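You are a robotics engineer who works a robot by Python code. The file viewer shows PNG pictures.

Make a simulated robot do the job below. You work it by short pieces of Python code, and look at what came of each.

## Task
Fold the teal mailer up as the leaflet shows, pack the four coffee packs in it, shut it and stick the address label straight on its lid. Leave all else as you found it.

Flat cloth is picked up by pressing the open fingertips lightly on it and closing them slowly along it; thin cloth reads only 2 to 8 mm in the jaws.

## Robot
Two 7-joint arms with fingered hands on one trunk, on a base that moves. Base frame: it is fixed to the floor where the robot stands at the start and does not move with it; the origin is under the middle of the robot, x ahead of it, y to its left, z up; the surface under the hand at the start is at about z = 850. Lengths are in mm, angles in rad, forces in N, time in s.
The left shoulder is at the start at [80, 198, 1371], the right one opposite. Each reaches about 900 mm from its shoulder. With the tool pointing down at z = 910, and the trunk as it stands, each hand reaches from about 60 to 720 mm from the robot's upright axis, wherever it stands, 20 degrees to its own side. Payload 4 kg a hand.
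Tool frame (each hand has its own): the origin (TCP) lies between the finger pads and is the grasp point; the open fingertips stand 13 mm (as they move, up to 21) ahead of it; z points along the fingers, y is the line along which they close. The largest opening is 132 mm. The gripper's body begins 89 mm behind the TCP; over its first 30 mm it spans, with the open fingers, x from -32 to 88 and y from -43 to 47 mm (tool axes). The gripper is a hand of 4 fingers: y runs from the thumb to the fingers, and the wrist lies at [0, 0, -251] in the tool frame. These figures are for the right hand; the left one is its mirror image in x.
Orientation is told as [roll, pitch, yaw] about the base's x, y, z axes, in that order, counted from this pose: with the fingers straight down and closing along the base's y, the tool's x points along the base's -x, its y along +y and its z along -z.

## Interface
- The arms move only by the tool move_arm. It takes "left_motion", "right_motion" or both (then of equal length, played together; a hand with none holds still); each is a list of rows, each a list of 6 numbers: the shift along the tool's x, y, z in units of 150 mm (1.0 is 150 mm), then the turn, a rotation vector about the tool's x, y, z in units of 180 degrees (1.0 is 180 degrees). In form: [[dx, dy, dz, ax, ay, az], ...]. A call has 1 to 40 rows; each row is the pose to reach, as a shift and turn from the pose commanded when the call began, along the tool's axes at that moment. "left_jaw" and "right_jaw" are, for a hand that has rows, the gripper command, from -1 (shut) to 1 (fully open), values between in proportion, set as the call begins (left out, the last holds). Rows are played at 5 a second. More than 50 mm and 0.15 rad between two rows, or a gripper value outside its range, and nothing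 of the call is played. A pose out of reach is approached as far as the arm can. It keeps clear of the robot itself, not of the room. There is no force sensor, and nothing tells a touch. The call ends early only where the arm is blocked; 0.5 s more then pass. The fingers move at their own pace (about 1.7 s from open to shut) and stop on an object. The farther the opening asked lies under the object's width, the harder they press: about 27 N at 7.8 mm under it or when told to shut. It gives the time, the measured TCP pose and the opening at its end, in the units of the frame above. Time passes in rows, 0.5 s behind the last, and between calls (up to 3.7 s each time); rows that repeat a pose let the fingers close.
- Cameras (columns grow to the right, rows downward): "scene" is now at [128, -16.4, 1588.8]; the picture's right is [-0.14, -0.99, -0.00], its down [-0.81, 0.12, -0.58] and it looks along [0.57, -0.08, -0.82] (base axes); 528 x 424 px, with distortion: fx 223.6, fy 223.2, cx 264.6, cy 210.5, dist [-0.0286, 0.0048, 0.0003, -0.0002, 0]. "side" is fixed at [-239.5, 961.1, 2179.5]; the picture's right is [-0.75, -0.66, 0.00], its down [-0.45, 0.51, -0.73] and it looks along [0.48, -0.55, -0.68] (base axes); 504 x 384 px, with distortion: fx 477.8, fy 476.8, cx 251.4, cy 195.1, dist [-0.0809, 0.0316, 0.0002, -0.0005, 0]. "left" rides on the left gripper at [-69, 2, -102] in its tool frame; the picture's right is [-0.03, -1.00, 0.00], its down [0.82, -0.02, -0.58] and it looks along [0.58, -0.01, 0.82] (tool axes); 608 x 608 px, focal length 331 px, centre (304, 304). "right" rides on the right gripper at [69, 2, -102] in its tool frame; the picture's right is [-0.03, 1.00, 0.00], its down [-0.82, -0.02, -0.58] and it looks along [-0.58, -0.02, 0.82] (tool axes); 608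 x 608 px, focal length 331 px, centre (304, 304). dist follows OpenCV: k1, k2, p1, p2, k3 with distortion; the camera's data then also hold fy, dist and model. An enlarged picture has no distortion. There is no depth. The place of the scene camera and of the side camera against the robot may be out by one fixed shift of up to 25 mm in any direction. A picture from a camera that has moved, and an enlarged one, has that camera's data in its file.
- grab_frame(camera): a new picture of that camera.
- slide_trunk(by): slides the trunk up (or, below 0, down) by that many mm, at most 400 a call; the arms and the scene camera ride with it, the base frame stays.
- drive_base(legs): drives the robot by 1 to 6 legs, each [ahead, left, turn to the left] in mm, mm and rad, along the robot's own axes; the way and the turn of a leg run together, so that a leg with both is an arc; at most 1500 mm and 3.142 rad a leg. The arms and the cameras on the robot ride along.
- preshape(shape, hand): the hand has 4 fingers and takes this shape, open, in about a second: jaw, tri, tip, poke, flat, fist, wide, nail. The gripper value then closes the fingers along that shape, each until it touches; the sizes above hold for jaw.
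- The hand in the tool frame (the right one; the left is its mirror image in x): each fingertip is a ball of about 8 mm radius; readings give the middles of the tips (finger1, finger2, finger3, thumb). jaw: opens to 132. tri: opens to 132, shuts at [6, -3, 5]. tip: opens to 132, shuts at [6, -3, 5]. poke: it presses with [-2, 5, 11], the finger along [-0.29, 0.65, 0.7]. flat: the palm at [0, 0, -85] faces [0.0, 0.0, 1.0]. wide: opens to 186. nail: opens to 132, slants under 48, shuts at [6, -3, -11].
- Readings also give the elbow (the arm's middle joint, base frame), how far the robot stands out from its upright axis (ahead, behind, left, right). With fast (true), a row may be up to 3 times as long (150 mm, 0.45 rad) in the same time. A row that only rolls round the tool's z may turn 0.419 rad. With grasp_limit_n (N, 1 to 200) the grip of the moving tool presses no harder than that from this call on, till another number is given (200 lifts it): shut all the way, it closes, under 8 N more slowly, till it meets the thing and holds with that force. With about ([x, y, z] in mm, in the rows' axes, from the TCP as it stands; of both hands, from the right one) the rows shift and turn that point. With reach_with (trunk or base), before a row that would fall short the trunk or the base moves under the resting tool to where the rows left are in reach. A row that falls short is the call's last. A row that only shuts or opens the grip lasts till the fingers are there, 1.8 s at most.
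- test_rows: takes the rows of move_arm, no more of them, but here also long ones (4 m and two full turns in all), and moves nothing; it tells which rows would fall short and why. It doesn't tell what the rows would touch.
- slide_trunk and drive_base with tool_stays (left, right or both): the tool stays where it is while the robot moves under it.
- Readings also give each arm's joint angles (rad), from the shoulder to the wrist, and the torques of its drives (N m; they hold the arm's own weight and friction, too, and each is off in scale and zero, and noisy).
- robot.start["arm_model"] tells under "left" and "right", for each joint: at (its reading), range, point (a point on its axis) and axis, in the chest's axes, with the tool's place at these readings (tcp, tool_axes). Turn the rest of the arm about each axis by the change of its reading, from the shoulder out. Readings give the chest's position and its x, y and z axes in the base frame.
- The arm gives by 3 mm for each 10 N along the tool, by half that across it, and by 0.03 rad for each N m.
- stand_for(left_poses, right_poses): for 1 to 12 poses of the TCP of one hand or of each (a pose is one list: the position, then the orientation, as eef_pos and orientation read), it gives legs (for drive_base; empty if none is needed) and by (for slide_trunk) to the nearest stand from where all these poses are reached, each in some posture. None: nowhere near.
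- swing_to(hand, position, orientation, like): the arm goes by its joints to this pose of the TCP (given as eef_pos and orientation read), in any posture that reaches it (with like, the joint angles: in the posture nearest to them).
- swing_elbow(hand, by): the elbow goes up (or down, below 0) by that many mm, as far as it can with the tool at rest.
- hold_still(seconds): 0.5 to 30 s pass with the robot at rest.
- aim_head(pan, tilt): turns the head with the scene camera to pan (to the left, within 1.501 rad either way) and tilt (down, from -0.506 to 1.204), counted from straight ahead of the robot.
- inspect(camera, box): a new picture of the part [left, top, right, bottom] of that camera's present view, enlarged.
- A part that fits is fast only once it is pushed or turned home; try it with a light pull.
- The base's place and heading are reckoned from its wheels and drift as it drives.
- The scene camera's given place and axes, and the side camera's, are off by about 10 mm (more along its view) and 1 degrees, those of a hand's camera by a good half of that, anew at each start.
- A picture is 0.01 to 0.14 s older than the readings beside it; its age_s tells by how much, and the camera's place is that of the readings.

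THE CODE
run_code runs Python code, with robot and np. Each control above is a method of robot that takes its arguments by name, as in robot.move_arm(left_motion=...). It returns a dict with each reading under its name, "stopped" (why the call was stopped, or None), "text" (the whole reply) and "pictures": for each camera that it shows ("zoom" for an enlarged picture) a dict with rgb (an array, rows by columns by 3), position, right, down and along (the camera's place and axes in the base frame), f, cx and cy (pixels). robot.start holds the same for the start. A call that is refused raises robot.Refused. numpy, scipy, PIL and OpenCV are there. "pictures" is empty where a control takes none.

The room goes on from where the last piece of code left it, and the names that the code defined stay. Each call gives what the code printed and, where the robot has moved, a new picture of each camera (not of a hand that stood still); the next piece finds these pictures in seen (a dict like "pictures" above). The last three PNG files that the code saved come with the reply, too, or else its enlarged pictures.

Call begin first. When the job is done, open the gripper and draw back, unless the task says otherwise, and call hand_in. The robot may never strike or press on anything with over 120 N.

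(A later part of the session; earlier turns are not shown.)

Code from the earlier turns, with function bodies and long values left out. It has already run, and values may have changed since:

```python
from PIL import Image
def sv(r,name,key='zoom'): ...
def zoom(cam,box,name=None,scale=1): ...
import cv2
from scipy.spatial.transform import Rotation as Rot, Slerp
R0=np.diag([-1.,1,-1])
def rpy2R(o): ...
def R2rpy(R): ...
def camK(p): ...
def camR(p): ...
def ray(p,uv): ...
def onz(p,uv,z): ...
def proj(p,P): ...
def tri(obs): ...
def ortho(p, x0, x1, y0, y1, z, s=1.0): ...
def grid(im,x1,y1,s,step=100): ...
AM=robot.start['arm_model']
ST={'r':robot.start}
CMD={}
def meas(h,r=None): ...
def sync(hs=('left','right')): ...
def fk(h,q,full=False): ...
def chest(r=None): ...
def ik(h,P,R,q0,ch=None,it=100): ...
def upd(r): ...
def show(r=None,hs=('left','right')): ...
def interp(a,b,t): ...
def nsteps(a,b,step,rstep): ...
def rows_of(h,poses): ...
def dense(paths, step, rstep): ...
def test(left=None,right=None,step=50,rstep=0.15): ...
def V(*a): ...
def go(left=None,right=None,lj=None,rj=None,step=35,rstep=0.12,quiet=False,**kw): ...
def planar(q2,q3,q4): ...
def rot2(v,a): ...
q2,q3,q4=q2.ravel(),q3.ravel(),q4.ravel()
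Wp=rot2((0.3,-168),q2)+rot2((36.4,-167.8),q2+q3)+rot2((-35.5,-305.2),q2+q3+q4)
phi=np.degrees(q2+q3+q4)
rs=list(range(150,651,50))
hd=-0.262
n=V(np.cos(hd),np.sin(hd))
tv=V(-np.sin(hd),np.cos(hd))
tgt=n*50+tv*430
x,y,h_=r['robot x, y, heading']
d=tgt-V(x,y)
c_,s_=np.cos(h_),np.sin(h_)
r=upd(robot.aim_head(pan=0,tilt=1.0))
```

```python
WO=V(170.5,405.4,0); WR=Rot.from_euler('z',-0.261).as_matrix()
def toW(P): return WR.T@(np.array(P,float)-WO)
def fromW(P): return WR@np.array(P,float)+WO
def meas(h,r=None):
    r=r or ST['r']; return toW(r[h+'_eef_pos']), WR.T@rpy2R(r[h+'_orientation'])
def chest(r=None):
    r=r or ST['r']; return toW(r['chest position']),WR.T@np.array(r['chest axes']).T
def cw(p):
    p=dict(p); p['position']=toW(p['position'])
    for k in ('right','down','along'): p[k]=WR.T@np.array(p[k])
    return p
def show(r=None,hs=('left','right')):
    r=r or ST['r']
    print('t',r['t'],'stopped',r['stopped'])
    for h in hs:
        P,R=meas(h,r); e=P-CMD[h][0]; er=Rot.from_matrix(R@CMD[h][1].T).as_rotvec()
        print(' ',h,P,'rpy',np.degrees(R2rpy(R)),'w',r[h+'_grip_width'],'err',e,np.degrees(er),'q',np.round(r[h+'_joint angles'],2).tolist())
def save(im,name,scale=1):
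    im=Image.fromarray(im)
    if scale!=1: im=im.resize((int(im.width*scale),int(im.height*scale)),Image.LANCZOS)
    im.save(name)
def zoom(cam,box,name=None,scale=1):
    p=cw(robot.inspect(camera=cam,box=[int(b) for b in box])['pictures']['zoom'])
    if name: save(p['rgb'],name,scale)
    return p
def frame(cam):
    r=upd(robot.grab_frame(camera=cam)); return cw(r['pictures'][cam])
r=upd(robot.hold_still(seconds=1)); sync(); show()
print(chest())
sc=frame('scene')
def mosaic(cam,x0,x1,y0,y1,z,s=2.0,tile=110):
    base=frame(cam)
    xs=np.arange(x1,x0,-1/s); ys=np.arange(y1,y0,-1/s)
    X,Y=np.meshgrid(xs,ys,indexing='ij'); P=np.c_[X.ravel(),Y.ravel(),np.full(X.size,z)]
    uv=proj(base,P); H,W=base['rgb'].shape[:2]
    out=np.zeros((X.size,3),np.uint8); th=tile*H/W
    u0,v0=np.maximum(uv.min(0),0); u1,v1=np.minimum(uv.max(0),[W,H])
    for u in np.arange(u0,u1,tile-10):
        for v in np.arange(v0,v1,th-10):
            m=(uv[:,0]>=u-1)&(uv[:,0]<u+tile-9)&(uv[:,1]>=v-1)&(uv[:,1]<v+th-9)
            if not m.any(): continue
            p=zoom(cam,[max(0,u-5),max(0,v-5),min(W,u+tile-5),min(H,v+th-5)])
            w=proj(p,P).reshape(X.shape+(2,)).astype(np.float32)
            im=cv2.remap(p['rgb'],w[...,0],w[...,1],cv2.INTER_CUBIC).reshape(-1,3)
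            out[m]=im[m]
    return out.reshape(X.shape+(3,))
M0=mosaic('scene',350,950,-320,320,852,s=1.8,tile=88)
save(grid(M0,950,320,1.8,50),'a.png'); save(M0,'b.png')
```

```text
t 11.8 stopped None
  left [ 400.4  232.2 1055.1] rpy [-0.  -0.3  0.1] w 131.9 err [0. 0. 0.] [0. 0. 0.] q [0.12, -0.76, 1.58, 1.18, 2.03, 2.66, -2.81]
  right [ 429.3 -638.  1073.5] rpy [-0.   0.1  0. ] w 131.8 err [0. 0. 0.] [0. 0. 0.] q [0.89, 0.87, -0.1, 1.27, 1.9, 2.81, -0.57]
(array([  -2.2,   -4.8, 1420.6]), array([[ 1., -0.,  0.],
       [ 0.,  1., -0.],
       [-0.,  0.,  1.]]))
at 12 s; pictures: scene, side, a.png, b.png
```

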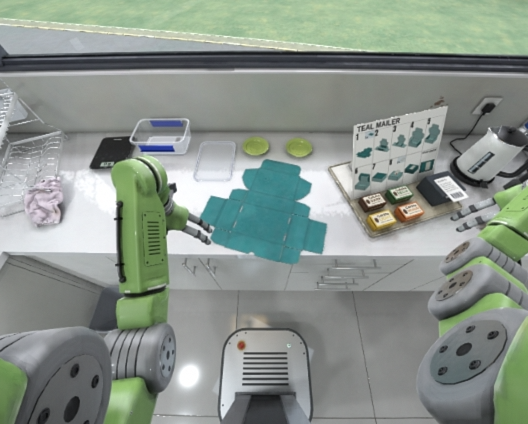

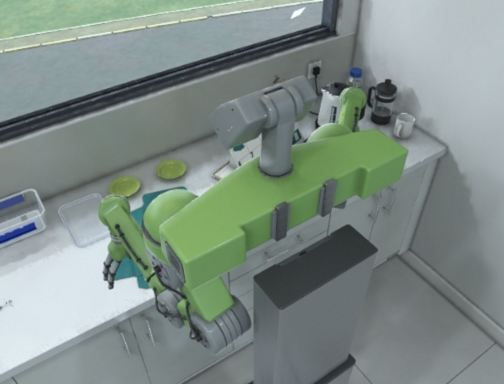

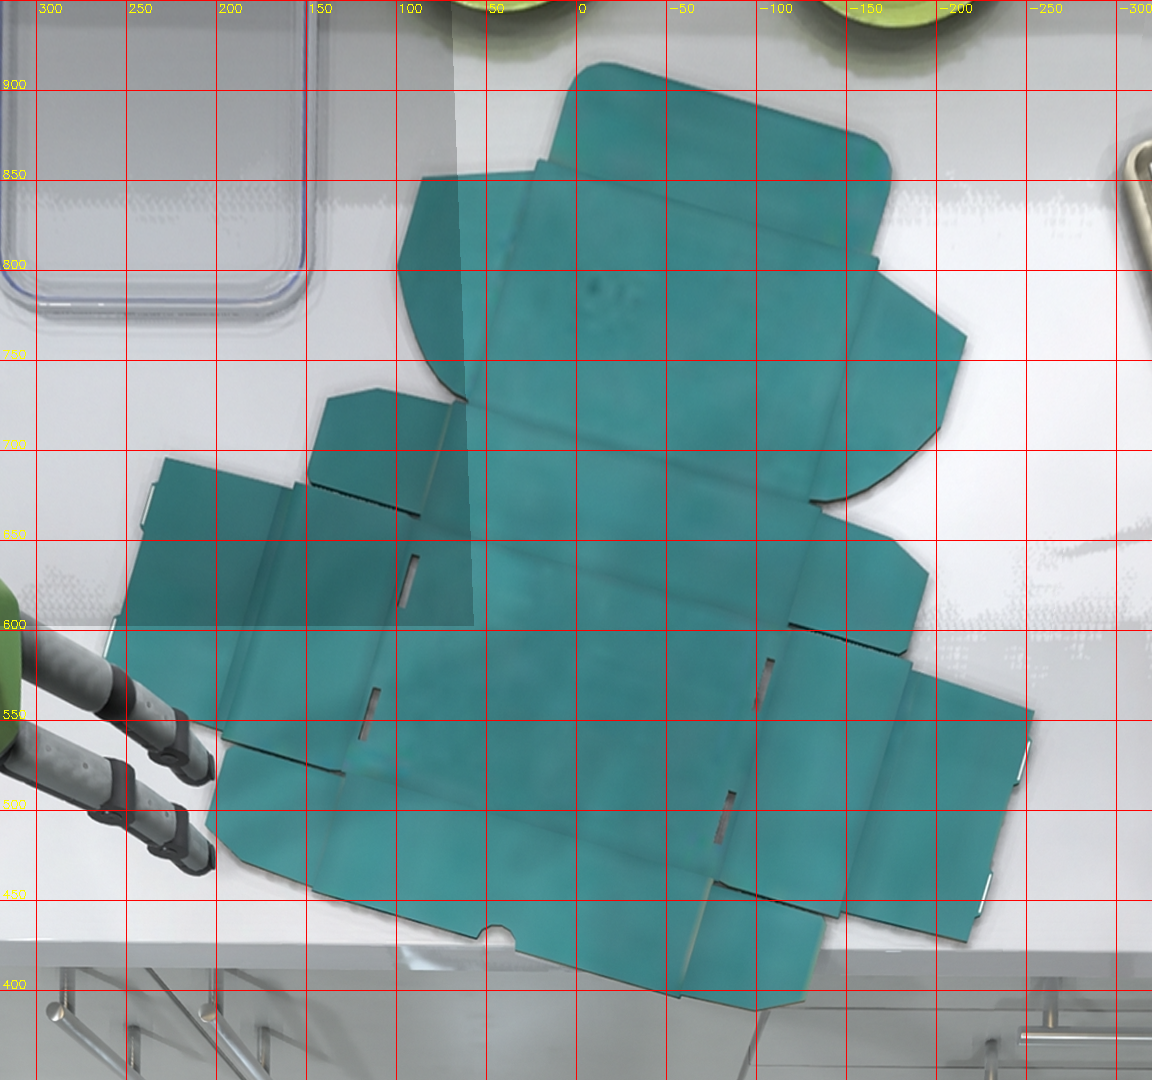

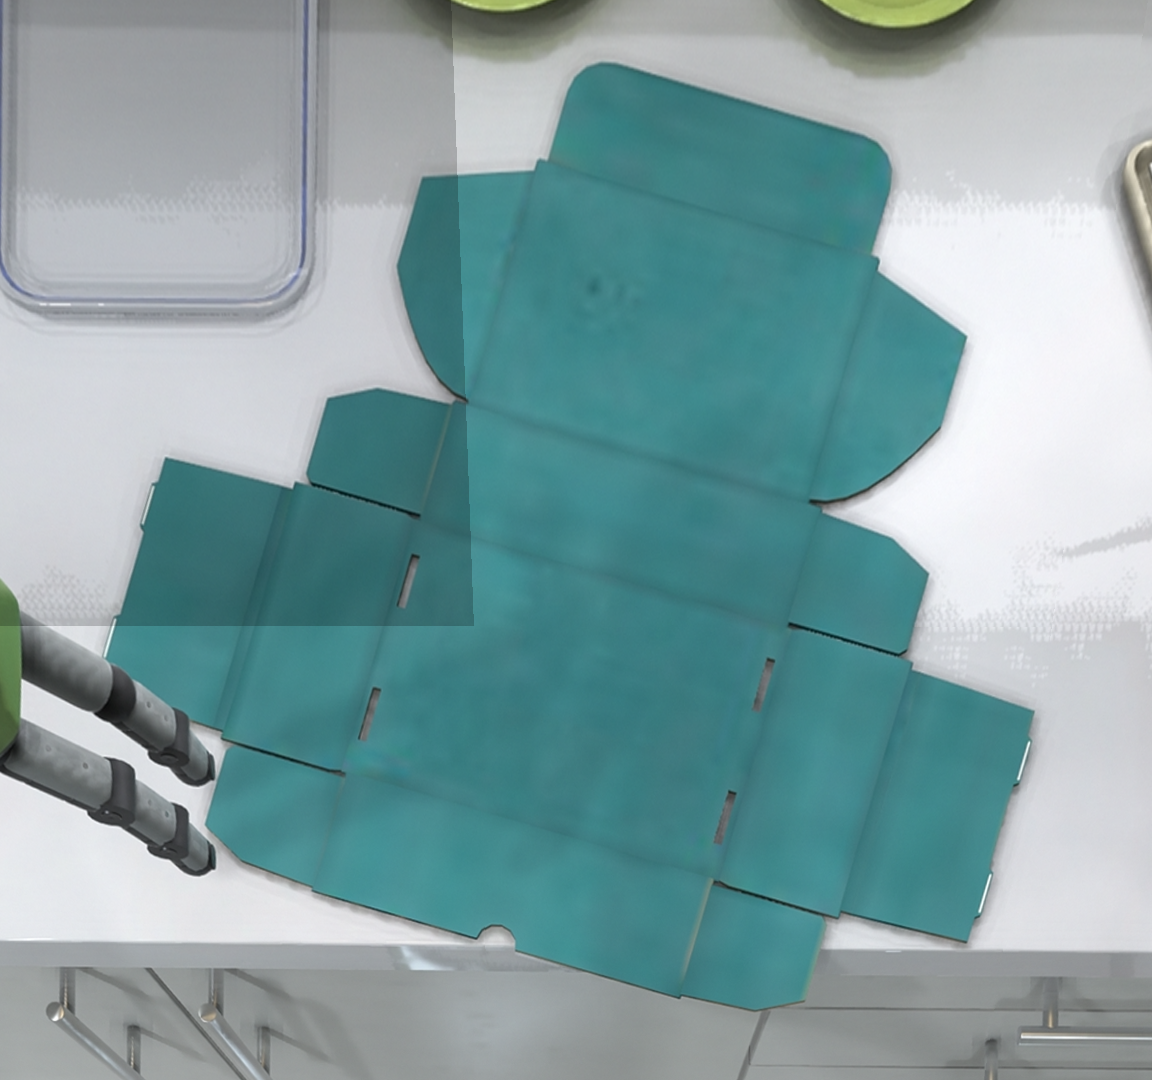

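```python
def Rz_(d): return Rot.from_euler('z',d,degrees=True).as_matrix()
def Ry_(d): return Rot.from_euler('y',d,degrees=True).as_matrix()
def Rx_(d): return Rot.from_euler('x',d,degrees=True).as_matrix()
def unit(v): v=np.array(v,float); return v/np.linalg.norm(v)
def Rzy(z,y):
    z=unit(z); y=np.array(y,float); y=unit(y-z*(y@z)); return np.c_[np.cross(y,z),y,z]
def qnow(h): return np.array(ST['r'][h+'_joint angles'])
def iksols(h,P,R,n=12,ch=None):
    rg=np.array(AM[h]['range']); out=[]; rs=np.random.RandomState(0)
    for k in range(n):
        q0=qnow(h) if k==0 else rs.uniform(rg[:,0],rg[:,1])
        q,e=ik(h,P,R,q0,ch,it=60)
        if e<2e-3 and not any(np.abs(q[4:]-o[4:]).max()<0.7 for o in out): out.append(q)
    return [np.round(o,2).tolist() for o in out]
pl=[(V(420,260,1010),Rz_(a)@R0) for a in (30,90)]+[(V(440,380,1000),Rz_(a)@R0) for a in (135,180)]
test(left=pl)
Rr=Rzy([0,1,-0.3],[1,0,0])
print(iksols('right',V(480,-60,1030),Rr))
pr=[(V(450,-450,1020),R0),(V(480,-60,1030),Rr)]
test(right=pr)
```

```text
left every row is in reach
left fingertips at the last pose, as now bent (base frame): [[657.0, 592.0, 996.0], [692.0, 582.0, 996.0], [730.0, 726.0, 996.0], [696.0, 735.0, 996.0]]
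Traceback (most recent call last):
  File "code11", line 19, in <module>
    print(iksols('right',V(480,-60,1030),Rr))
          ~~~~~~^^^^^^^^^^^^^^^^^^^^^^^^^^^^
  File "code11", line 12, in iksols
    q0=qnow(h) if k==0 else rs.uniform(rg[:,0],rg[:,1])
       ~~~~^^^
  File "code11", line 8, in qnow
    def qnow(h): return np.array(ST['r'][h+'_joint angles'])
                                 ~~~~~~~^^^^^^^^^^^^^^^^^^^
KeyError: 'right_joint angles'
at 12 s; pictures: scene, side
```

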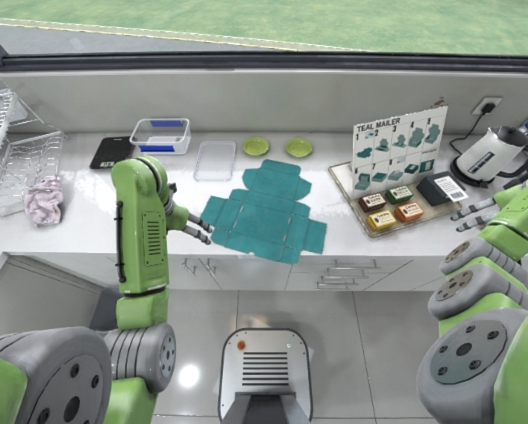

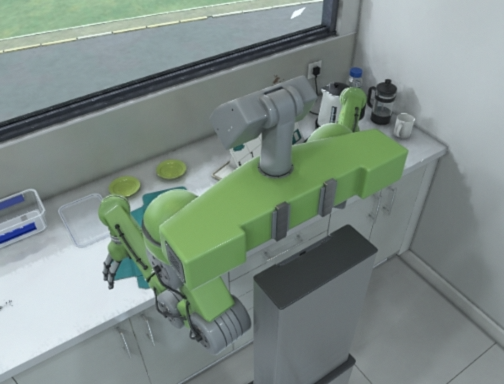

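```python
def frame(cam):
    return cw(robot.grab_frame(camera=cam)['pictures'][cam])
r=upd(robot.hold_still(seconds=0.5)); 
Rr=Rzy([0,1,-0.3],[1,0,0])
print(iksols('right',V(480,-60,1030),Rr))
Rr2=Rzy([0,1,-0.3],[-1,0,0])
print(iksols('right',V(480,-60,1030),Rr2))
pr=[(V(450,-450,1020),R0),(V(480,-60,1030),Rr)]
test(right=pr)
pr=[(V(450,-450,1020),R0),(V(480,-60,1030),Rr2)]
test(right=pr)
```

```text
[[0.24, -0.18, 1.01, 0.64, 2.04, -2.22, 0.62]]
[[0.24, 0.33, -0.21, 1.58, -2.7, 2.33, -0.81], [0.24, 0.36, -0.28, 1.61, 2.16, -2.33, -2.23]]
right right hand would fall short: row 2 (row 2: joint 5, 6 at its end (1 is at the shoulder); short by 79.0 mm and 0.401 rad; another posture of the arm reaches the last pose; with reach_with the robot looks for a place from which the rows are in reach)
right fingertips at the last pose, as now bent (base frame): [[693.0, 215.0, 1045.0], [691.0, 204.0, 1011.0], [547.0, 242.0, 1010.0], [550.0, 252.0, 1045.0]]
right right hand would fall short: row 2 (row 2: joint 5 at its end (1 is at the shoulder); short by 169.0 mm and 0.838 rad; another posture of the arm reaches the last pose; with reach_with the robot looks for a place from which the rows are in reach)
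right fingertips at the last pose, as now bent (base frame): [[547.0, 242.0, 1010.0], [550.0, 252.0, 1045.0], [693.0, 215.0, 1045.0], [691.0, 204.0, 1011.0]]
at 12 s; pictures: scene, side
```

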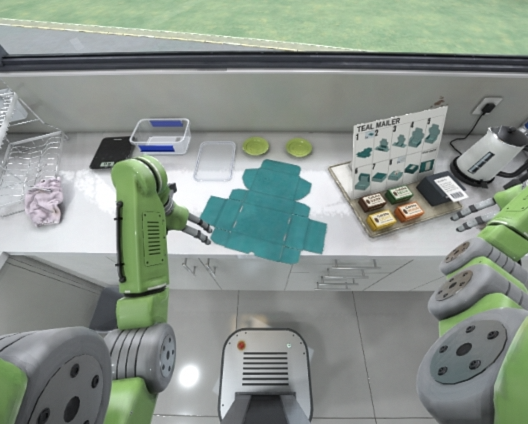

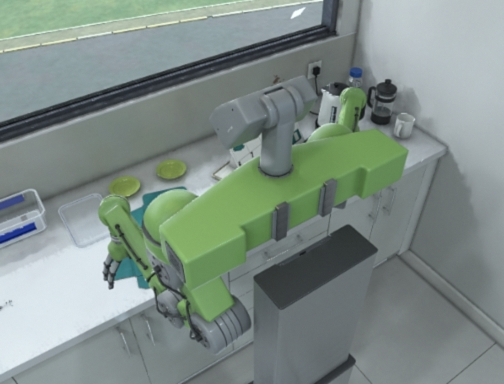

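```python
def swing(h,P,R,like=None):
    a=dict(hand=h,position=[float(x) for x in fromW(P)],orientation=[float(x) for x in R2rpy(WR@R)])
    if like is not None: a['like']=[float(x) for x in like]
    r=upd(robot.swing_to(**a)); CMD[h]=(np.array(P,float),R); show(r,[h])
    if r['stopped'] or np.linalg.norm(meas(h)[0]-P)>5: sync([h]); print(r['text'])
    return r
Rt=Ry_(-45)@R0
print(Rt[:,2])
sr=iksols('right',V(560,-400,1120),Rt); print(sr)
sl=iksols('left',V(560,400,1120),Rt@Rz_(180)); print(sl)
for h,P,R,ss in (('right',V(560,-400,1120),Rt,sr),('left',V(560,400,1120),Rt@Rz_(180),sl)):
    try: swing(h,P,R,[s for s in ss if s[5]<0][0])
    except robot.Refused as e: print('refused',e)
```

```text
[ 0.7  0.  -0.7]
[[0.58, -0.59, 1.59, 0.93, 0.85, -1.5, -1.7]]
[[0.59, -0.58, 1.63, 0.88, 0.86, -1.49, -1.72]]
t 18.4 stopped None
  right [ 559.4 -400.6 1120.2] rpy [ -0.1 -44.9   0. ] w 131.8 err [-0.6 -0.6  0.2] [-0.   0.1 -0. ] q [0.58, -0.5, 1.37, 1.13, 0.87, -1.57, -1.64]
t 24.0 stopped None
  left [ 560.4  400.5 1124.3] rpy [ -0.2  45.  179.6] w 131.9 err [0.4 0.5 4.3] [ 0.1  0.  -0.3] q [0.59, -0.56, 1.55, 0.96, 0.88, -1.53, -1.7]
at 24 s; pictures: scene, right, left, side
```

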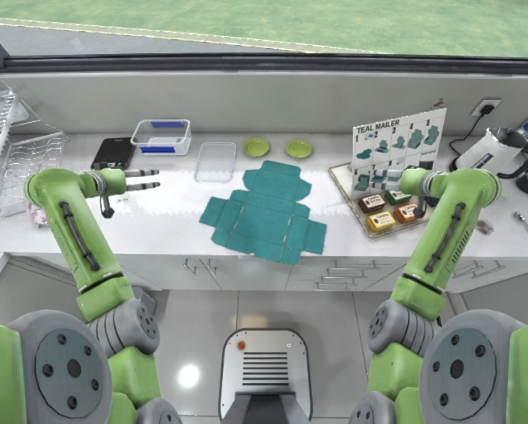

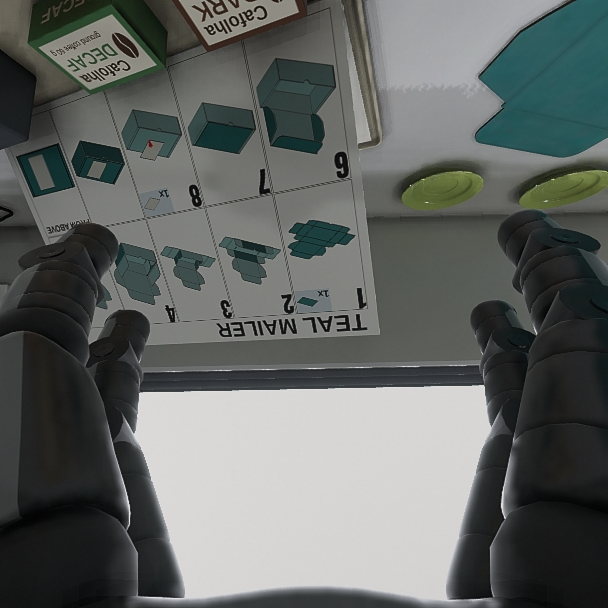

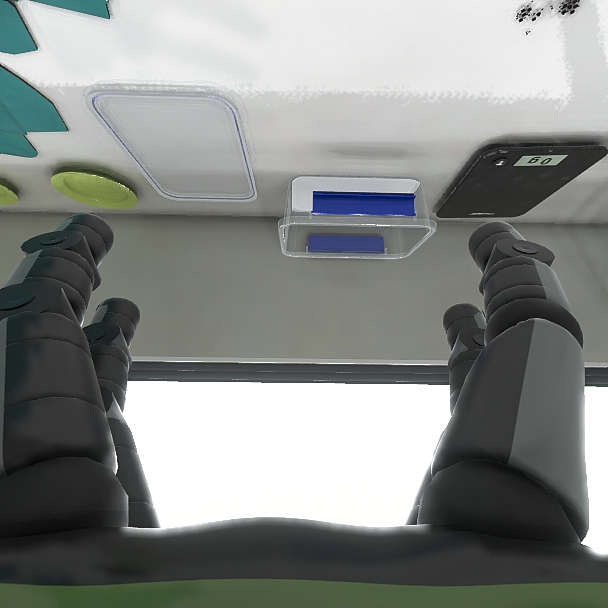

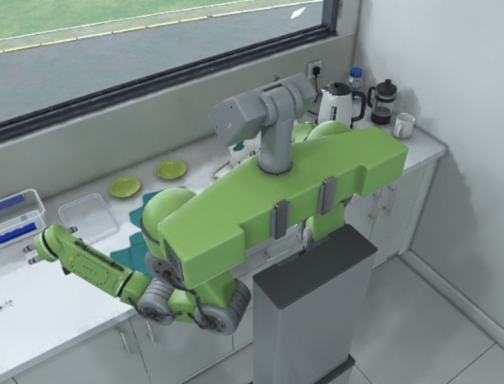

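```python
sync()
Rr=Rzy([0,1,0],[1,0,0]); Rr=Ry_(-25)@Rr
print(Rr)
pr=[(V(450,-200,1100),Rzy([0.3,0.7,-0.6],[0.8,0.2,0.5])),(V(420,60,1120),Rr)]
print(iksols('right',*pr[-1]))
test(right=pr)
Rr2=Ry_(-25)@Rzy([0,1,0],[-1,0,0])
pr2=[(V(420,60,1120),Rr2)]
print(iksols('right',*pr2[-1]))
test(right=pr2)
```

```text
[[-0.4  0.9  0. ]
 [ 0.   0.   1. ]
 [ 0.9  0.4  0. ]]
[[-0.02, -0.62, 1.41, 0.63, 2.18, -1.88, 0.02]]
right every row is in reach
right fingertips at the last pose, as now bent (base frame): [[651.0, 345.0, 1165.0], [666.0, 341.0, 1133.0], [536.0, 375.0, 1070.0], [522.0, 379.0, 1102.0]]
[[-0.02, -0.46, 0.96, 1.1, 2.17, -1.88, -2.95], [-0.02, 0.05, -0.09, 1.82, -2.17, 1.88, -0.83]]
right every row is in reach
right fingertips at the last pose, as now bent (base frame): [[536.0, 375.0, 1070.0], [522.0, 379.0, 1102.0], [651.0, 345.0, 1165.0], [666.0, 341.0, 1133.0]]
at 24 s; pictures: scene, side
```

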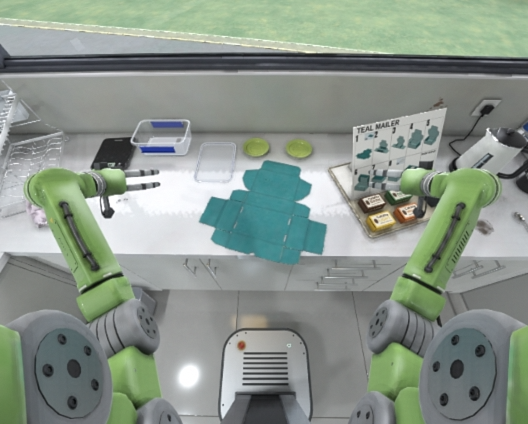

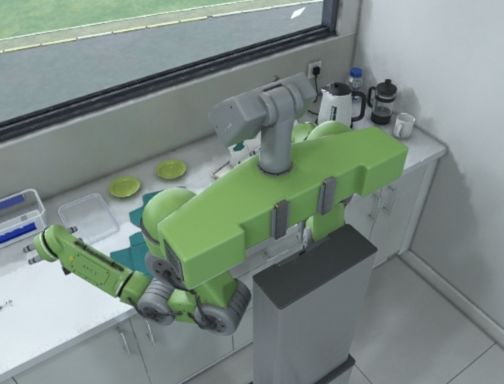

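```python
go(right=pr)
def planeview(p,O,ex,ey,w,h,s):
    a=np.arange(w[0],w[1],1/s); b=np.arange(h[1],h[0],-1/s)
    B_,A_=np.meshgrid(b,a,indexing='ij')
    P=O+A_.reshape(-1,1)*ex+B_.reshape(-1,1)*ey
    uv=proj(p,P).reshape(A_.shape+(2,)).astype(np.float32)
    return cv2.remap(p['rgb'],uv[...,0],uv[...,1],cv2.INTER_CUBIC)
def zoomat(P,half,name=None,scale=1,cam='scene'):
    b=frame(cam); u,v=proj(b,P); H,W=b['rgb'].shape[:2]
    hw=half; hh=half*H/W
    u=np.clip(u,hw,W-hw); v=np.clip(v,hh,H-hh)
    return zoom(cam,[u-hw,v-hh,u+hw,v+hh],name,scale)
def shape(h,s):
    r=upd(robot.preshape(shape=s,hand=h)); return r
def jaw(h,j,n=2,**kw):
    return go(**{h:[CMD[h]]*n,('lj' if h=='left' else 'rj'):j},quiet=True,**kw)
def hv(label):
    P,R=meas('right'); p=zoomat(P-R[:,2]*55,52)
    im=planeview(p,P,-R[:,2],R[:,1],(-40,160),(-100,100),2.0)
    tips=ST['r']['right_fingertips']; print(label,ST['r']['right_grip_width'],tips)
    cv2.putText(im,label,(5,15),0,0.5,(255,0,0),1)
    for t in tips:
        X=P+R@np.array(t); o=p['position']; d=X-o; X=o+d*((P-o)@R[:,0])/(d@R[:,0])
        cv2.circle(im,(int((-(X-P)@R[:,2]+40)*2),int((100-(X-P)@R[:,1])*2)),2,(255,0,0),-1)
    return im
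ims=[hv('jaw 1')]
jaw('right',-1); ims.append(hv('jaw -1'))
shape('right','nail'); ims.append(hv('nail 1'))
jaw('right',-0.4); ims.append(hv('nail -.4'))
jaw('right',-1); ims.append(hv('nail -1'))
shape('right','poke'); ims.append(hv('poke'))
save(np.vstack([np.hstack(ims[:3]),np.hstack(ims[3:])]),'a.png')
ims=[]
shape('right','flat'); ims.append(hv('flat'))
shape('right','fist'); ims.append(hv('fist'))
shape('right','tip'); ims.append(hv('tip 1'))
jaw('right',-1); ims.append(hv('tip -1'))
shape('right','tri'); jaw('right',-1); ims.append(hv('tri -1'))
shape('right','wide'); ims.append(hv('wide'))
save(np.vstack([np.hstack(ims[:3]),np.hstack(ims[3:])]),'b.png')
```

```text
t 29.7 stopped None
  right [ 422.9   62.4 1115.4] rpy [89.8 64.7 -0.1] w 131.8 err [ 2.9  2.4 -4.6] [-0.1 -0.3  0.1] q [-0.03, -0.58, 1.27, 0.8, 2.17, -1.87, 0.08]
jaw 1 131.8 [[17.6, 74.5, 5.3], [-18.2, 73.5, 5.3], [-17.7, -73.7, 4.8], [18.3, -73.9, 5.9]]
jaw -1 0.0 [[17.2, 5.4, 5.3], [-18.2, 4.9, 4.7], [-17.5, -5.1, 4.1], [18.0, -4.9, 4.7]]
nail 1 119.9 [[18.5, 70.0, 6.6], [-17.5, 65.0, 7.4], [-17.9, -65.2, 7.8], [18.3, -69.4, 7.2]]
nail -.4 38.7 [[19.0, 27.5, -10.5], [-18.2, 26.8, -11.6], [-18.2, -27.2, -11.0], [18.2, -28.4, -11.3]]
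nail -1 0.0 [[18.0, 3.8, -11.3], [-18.0, 4.2, -9.9], [-18.4, -4.8, -10.1], [18.2, -6.2, -10.9]]
poke 0.0 [[17.9, 10.7, -31.3], [-18.2, 9.2, -31.9], [-17.3, -9.2, -30.9], [0.8, 3.3, 5.2]]
flat 0.0 [[18.1, 19.8, 14.9], [-18.2, 9.2, 12.9], [-17.9, -11.0, 14.4], [9.0, 23.9, 0.5]]
fist 0.0 [[18.2, -21.3, -8.1], [-17.5, -4.8, 2.8], [-18.5, -10.8, 10.2], [9.5, 11.2, -7.1]]
tip 1 130.7 [[17.7, 50.8, 12.5], [-17.3, 54.8, 11.2], [-18.0, -51.6, 10.5], [15.4, -60.9, 10.4]]
tip -1 0.2 [[18.4, 3.9, 5.3], [-18.5, 4.5, 4.8], [-18.1, -3.9, 4.5], [18.7, -6.1, 4.3]]
tri -1 0.0 [[17.9, 4.1, 5.1], [-17.8, 5.2, 4.9], [-18.2, -5.2, 5.1], [19.3, -5.7, 4.1]]
wide 142.9 [[17.7, 96.4, -7.7], [-18.1, 97.1, -7.6], [-18.6, -96.9, -8.9], [18.7, -90.9, -6.7]]
at 59 s; pictures: scene, right, side, a.png, b.png
```

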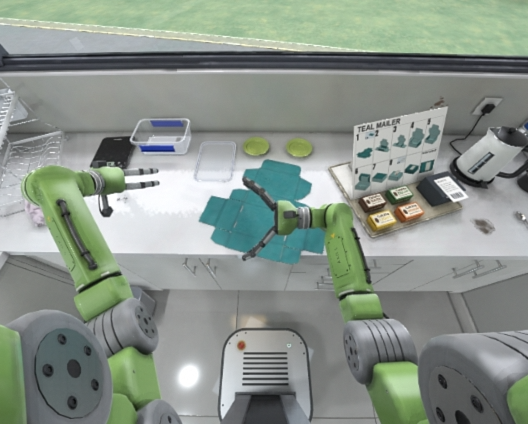

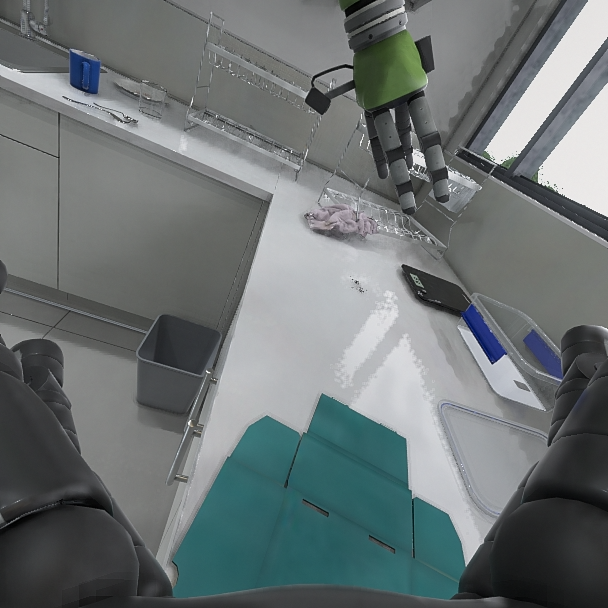

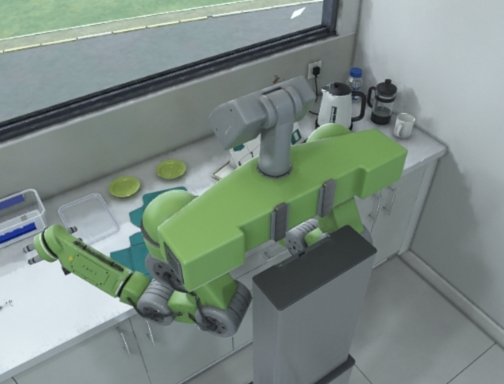

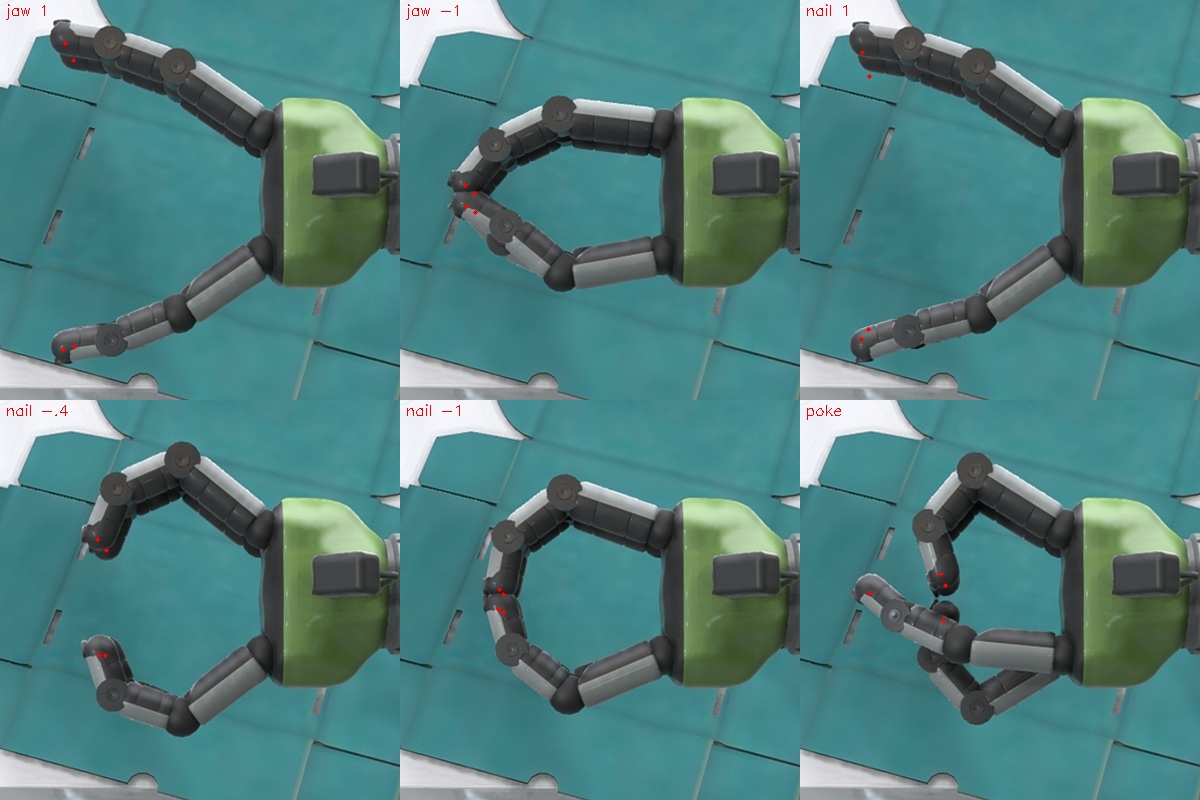

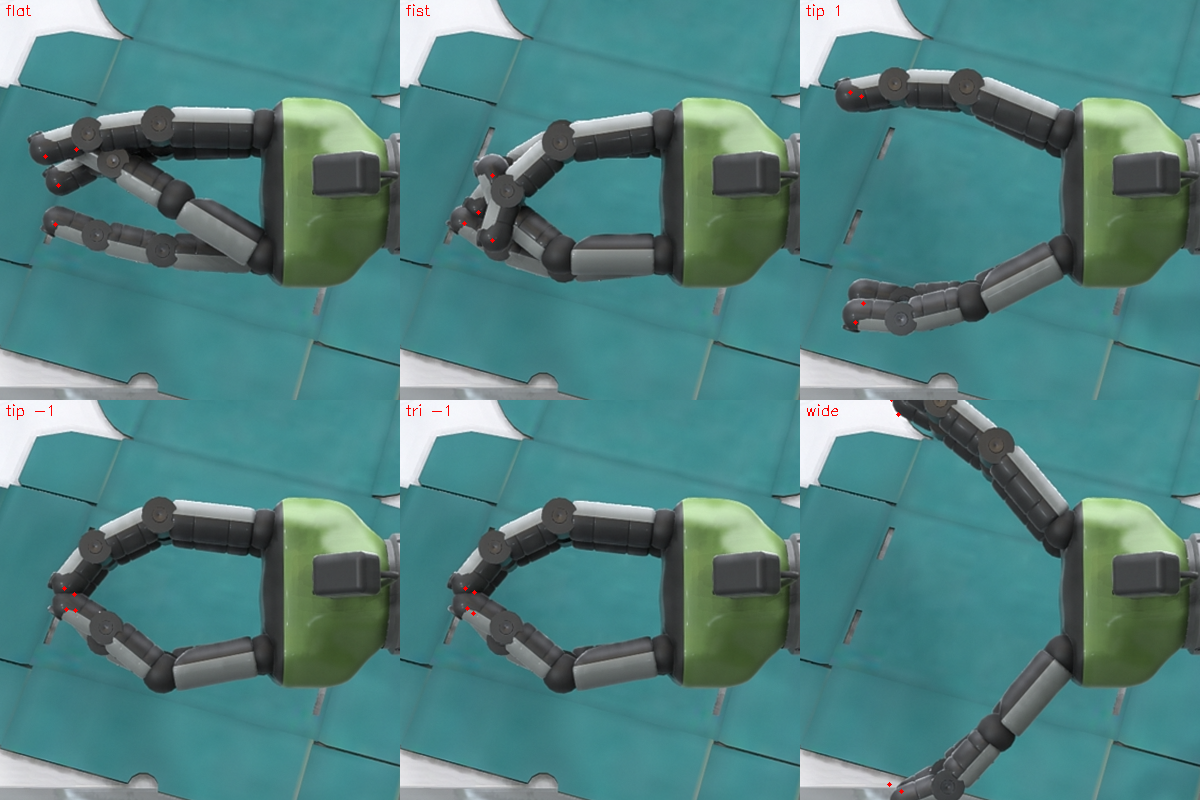

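```python
shape('right','nail'); jaw('right',-0.55)
print(ST['r']['right_grip_width'],ST['r']['right_fingertips'])
P,R=meas('right'); 
p=zoomat(P-R[:,2]*20,24,'a.png',2)
p=zoom('right',[200,200,420,420],'b.png',1.5)
zoomat(P,60,'c.png',1.5,cam='left')
```

```text
28.5 [[17.9, 22.6, -10.6], [-18.1, 22.5, -10.9], [-18.4, -22.1, -11.4], [19.8, -23.0, -10.4]]
at 63 s; pictures: scene, right, side, a.png, b.png, c.png
```

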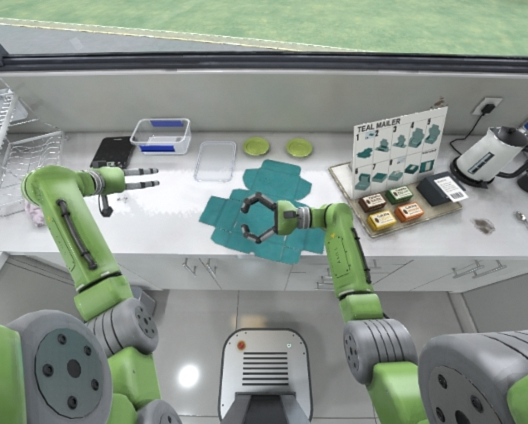

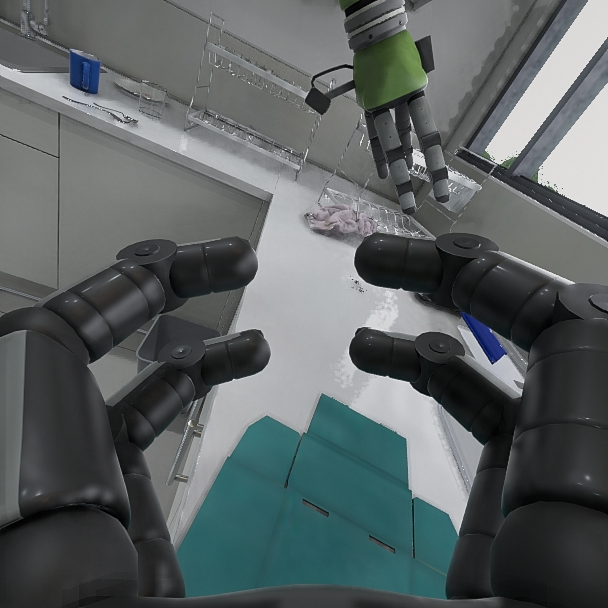

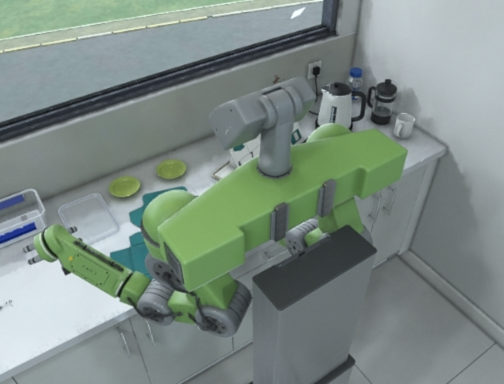

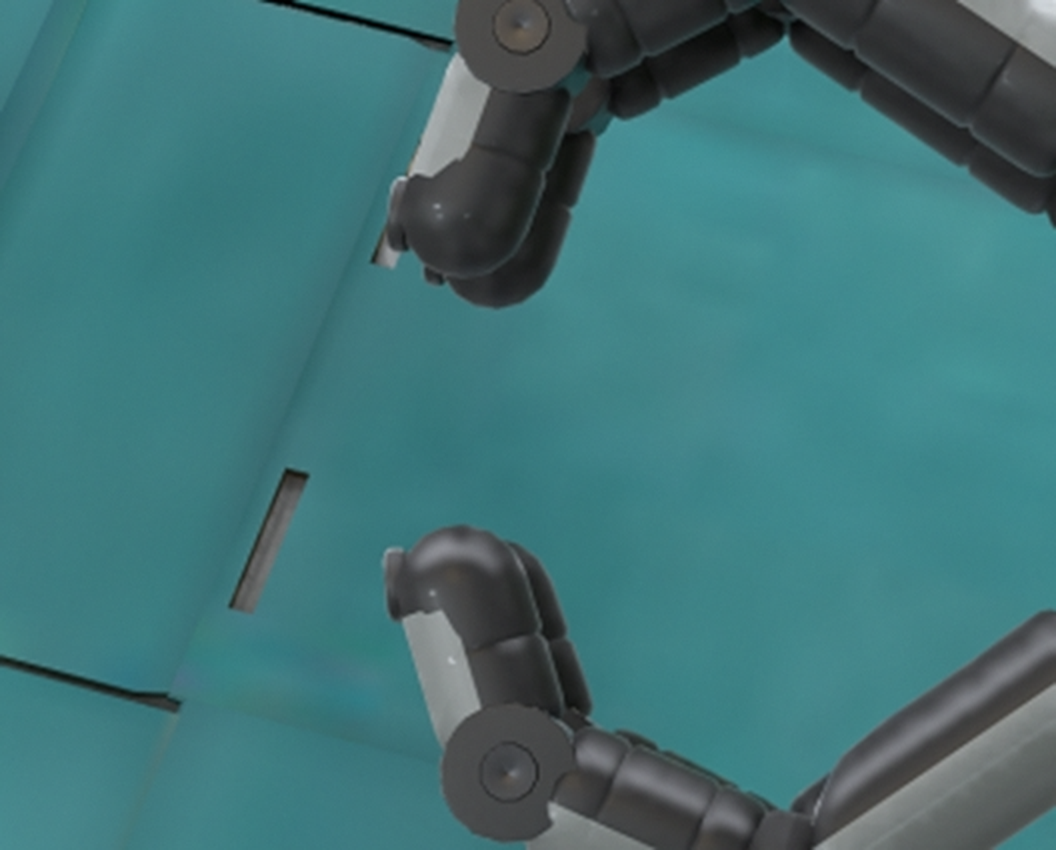

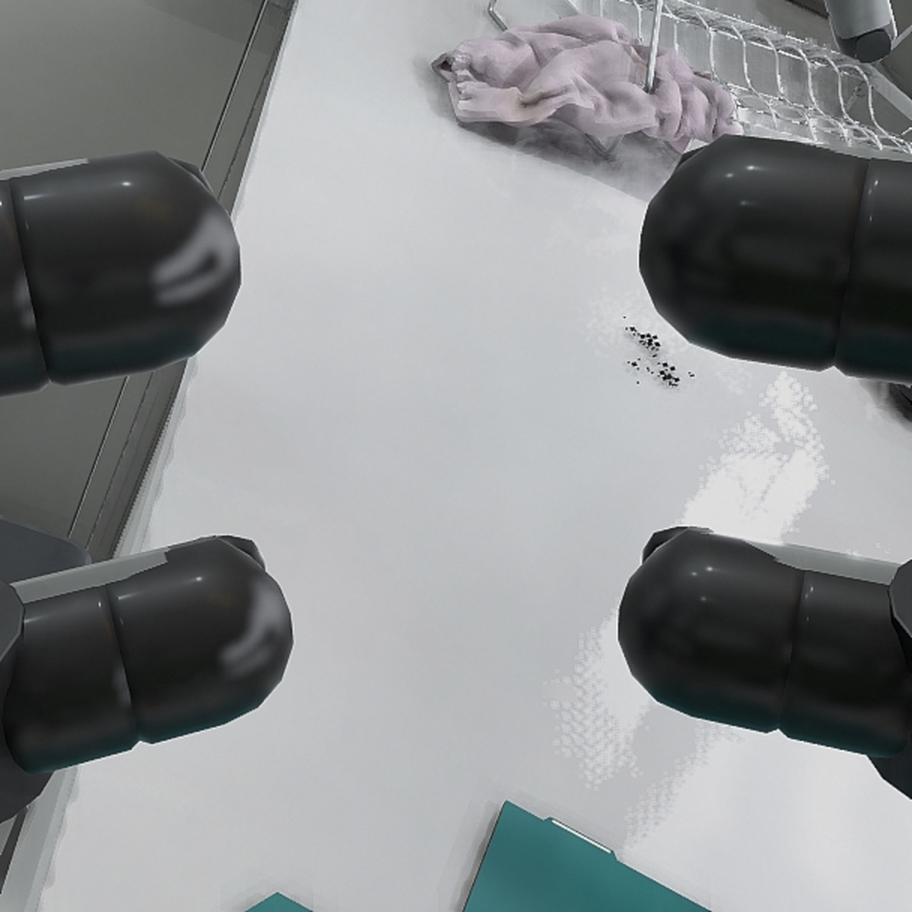

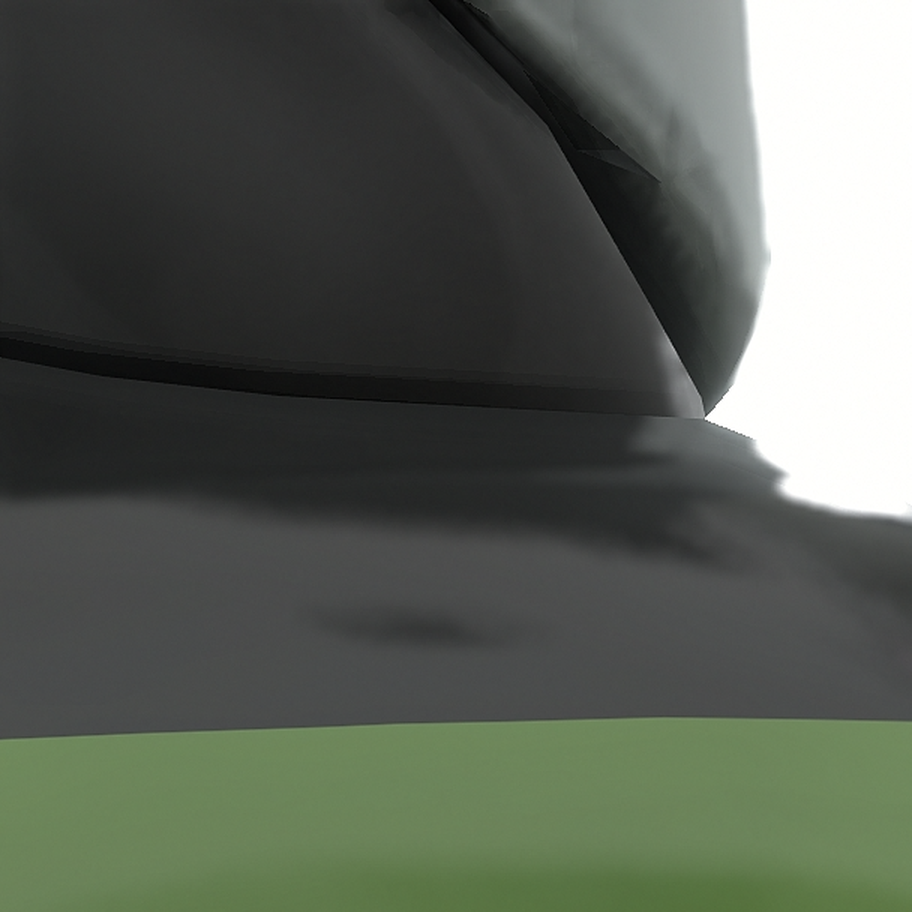

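```python
shape('right','jaw'); sync()
MX=np.diag([1.,-1,1]); TX=np.diag([-1.,1,1])
def mir(p): return (MX@p[0], MX@p[1]@TX)
RD=R0.copy(); LD=MX@R0@TX
views=[(V(440,-60,1010),RD),(V(500,-160,990),Rz_(40)@Ry_(-10)@RD),(V(600,-170,980),Rz_(80)@RD),(V(470,60,970),Rz_(-25)@Ry_(-10)@RD),(V(560,-40,1060),Ry_(-25)@RD)]
parkR=(V(450,-380,1080),Ry_(-25)@RD); parkL=mir(parkR)
test(right=[pr[0]]+views+[parkR]); test(left=[mir(v) for v in views]+[parkL])
```

```text
right every row is in reach
right fingertips at the last pose, as now bent (base frame): [[509.0, -5.0, 1069.0], [541.0, -14.0, 1084.0], [503.0, -155.0, 1084.0], [470.0, -147.0, 1068.0]]
left left hand would fall short: row 4, 5, 6 (row 4: the arm would meet the other arm; short by 151.0 mm and 1.082 rad; another posture of the arm reaches the last pose; with reach_with the robot looks for a place from which the rows are in reach)
left fingertips at the last pose, as now bent (base frame): [[670.0, 587.0, 1069.0], [702.0, 579.0, 1084.0], [739.0, 722.0, 1084.0], [707.0, 731.0, 1069.0]]
at 64 s; pictures: scene, right, side
```

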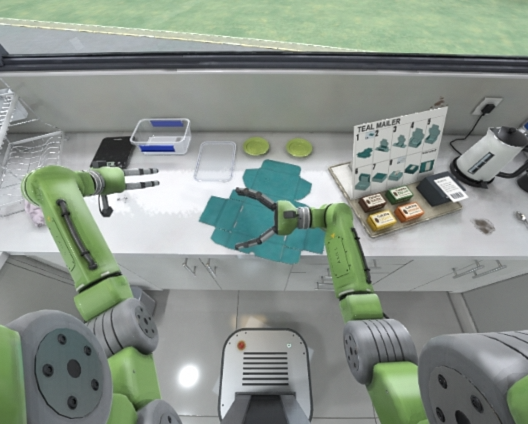

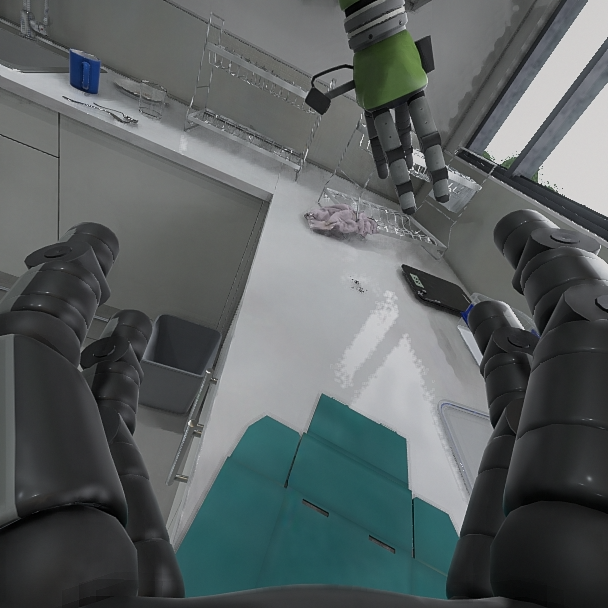

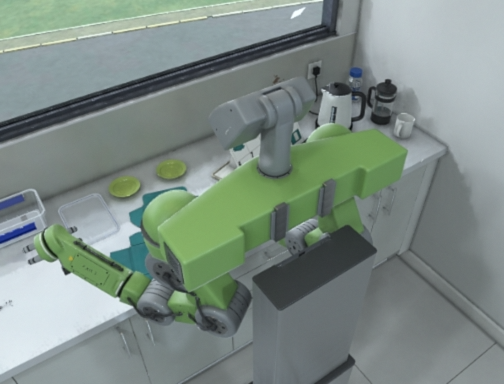

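```python
CAL=[]
go(right=pr[0],quiet=True)
for h in ('right','left'):
    for v in views:
        v=v if h=='right' else mir(v)
        go(**{h:v}); upd(robot.hold_still(seconds=0.6))
        CAL.append((h,frame(h),meas(h)))
    go(**{h:parkR if h=='right' else parkL})
ims=[ortho(p,350,950,-320,320,852,0.5) for h,p,m in CAL]
save(np.vstack([np.hstack(ims[:5]),np.hstack(ims[5:])]),'a.png')
```

```text
t 68.8 stopped None
  right [ 437.   -63.4 1012.3] rpy [ 0.   0.2 -0.2] w 130.8 err [-3.  -3.4  2.3] [ 0.   0.2 -0.2] q [-0.36, -0.38, 1.25, 1.09, 1.06, -2.59, -0.15]
t 71.2 stopped None
  right [ 497.4 -162.6  990.6] rpy [ 0.5 -9.8 39.9] w 130.8 err [-2.6 -2.6  0.6] [0.2 0.4 0. ] q [-0.02, -0.2, 0.86, 1.36, 1.04, -2.41, -1.28]
t 73.6 stopped None
  right [ 599.4 -173.   980.4] rpy [ 0.7  0.  79.9] w 130.8 err [-0.6 -3.   0.4] [ 0.1  0.7 -0.1] q [-0.05, 0.41, 0.48, 0.96, 0.88, -2.36, -2.03]
t 77.9 stopped None
  right [467.6  58.1 971.9] rpy [ -0.2  -9.6 -24.8] w 130.8 err [-2.4 -1.9  1.9] [0.  0.4 0.2] q [-0.66, -0.05, 0.94, 0.98, 0.65, -2.24, 0.29]
t 80.0 stopped None
  right [ 556.3  -41.8 1062.9] rpy [  0.1 -24.8  -0.2] w 130.8 err [-3.7 -1.8  2.9] [ 0.1  0.2 -0.1] q [-0.4, -0.13, 0.96, 1.3, 0.58, -2.14, -0.49]
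t 83.9 stopped None
  right [ 448.1 -385.  1080.5] rpy [  0.1 -24.6  -0.3] w 130.8 err [-1.9 -5.   0.5] [ 0.1  0.4 -0.2] q [0.61, -0.46, 1.14, 1.55, 1.14, -2.37, -1.17]
t 85.2 stopped stopped in row 5 (left hand): the arm was blocked (arm near the robot's body); the commanded pose is now the measured one
  left [ 532.6  317.7 1097.1] rpy [ -0.5  34.  179.9] w 131.9 err [ 92.6 257.7  87.1] [  0.4 -34.    0. ] q [0.37, -0.72, 1.66, 1.09, 0.74, -1.77, -1.35]
Traceback (most recent call last):
  File "code18", line 7, in <module>
    go(**{h:v}); upd(robot.hold_still(seconds=0.6))
    ~~^^^^^^^^^
  File "code6", line 22, in go
    raise RuntimeError('STOPPED %s %s'%(r['stopped'],short))
RuntimeError: STOPPED stopped in row 5 (left hand): the arm was blocked (arm near the robot's body); the commanded pose is now the measured one []
at 85 s; pictures: scene, right, left, side
```

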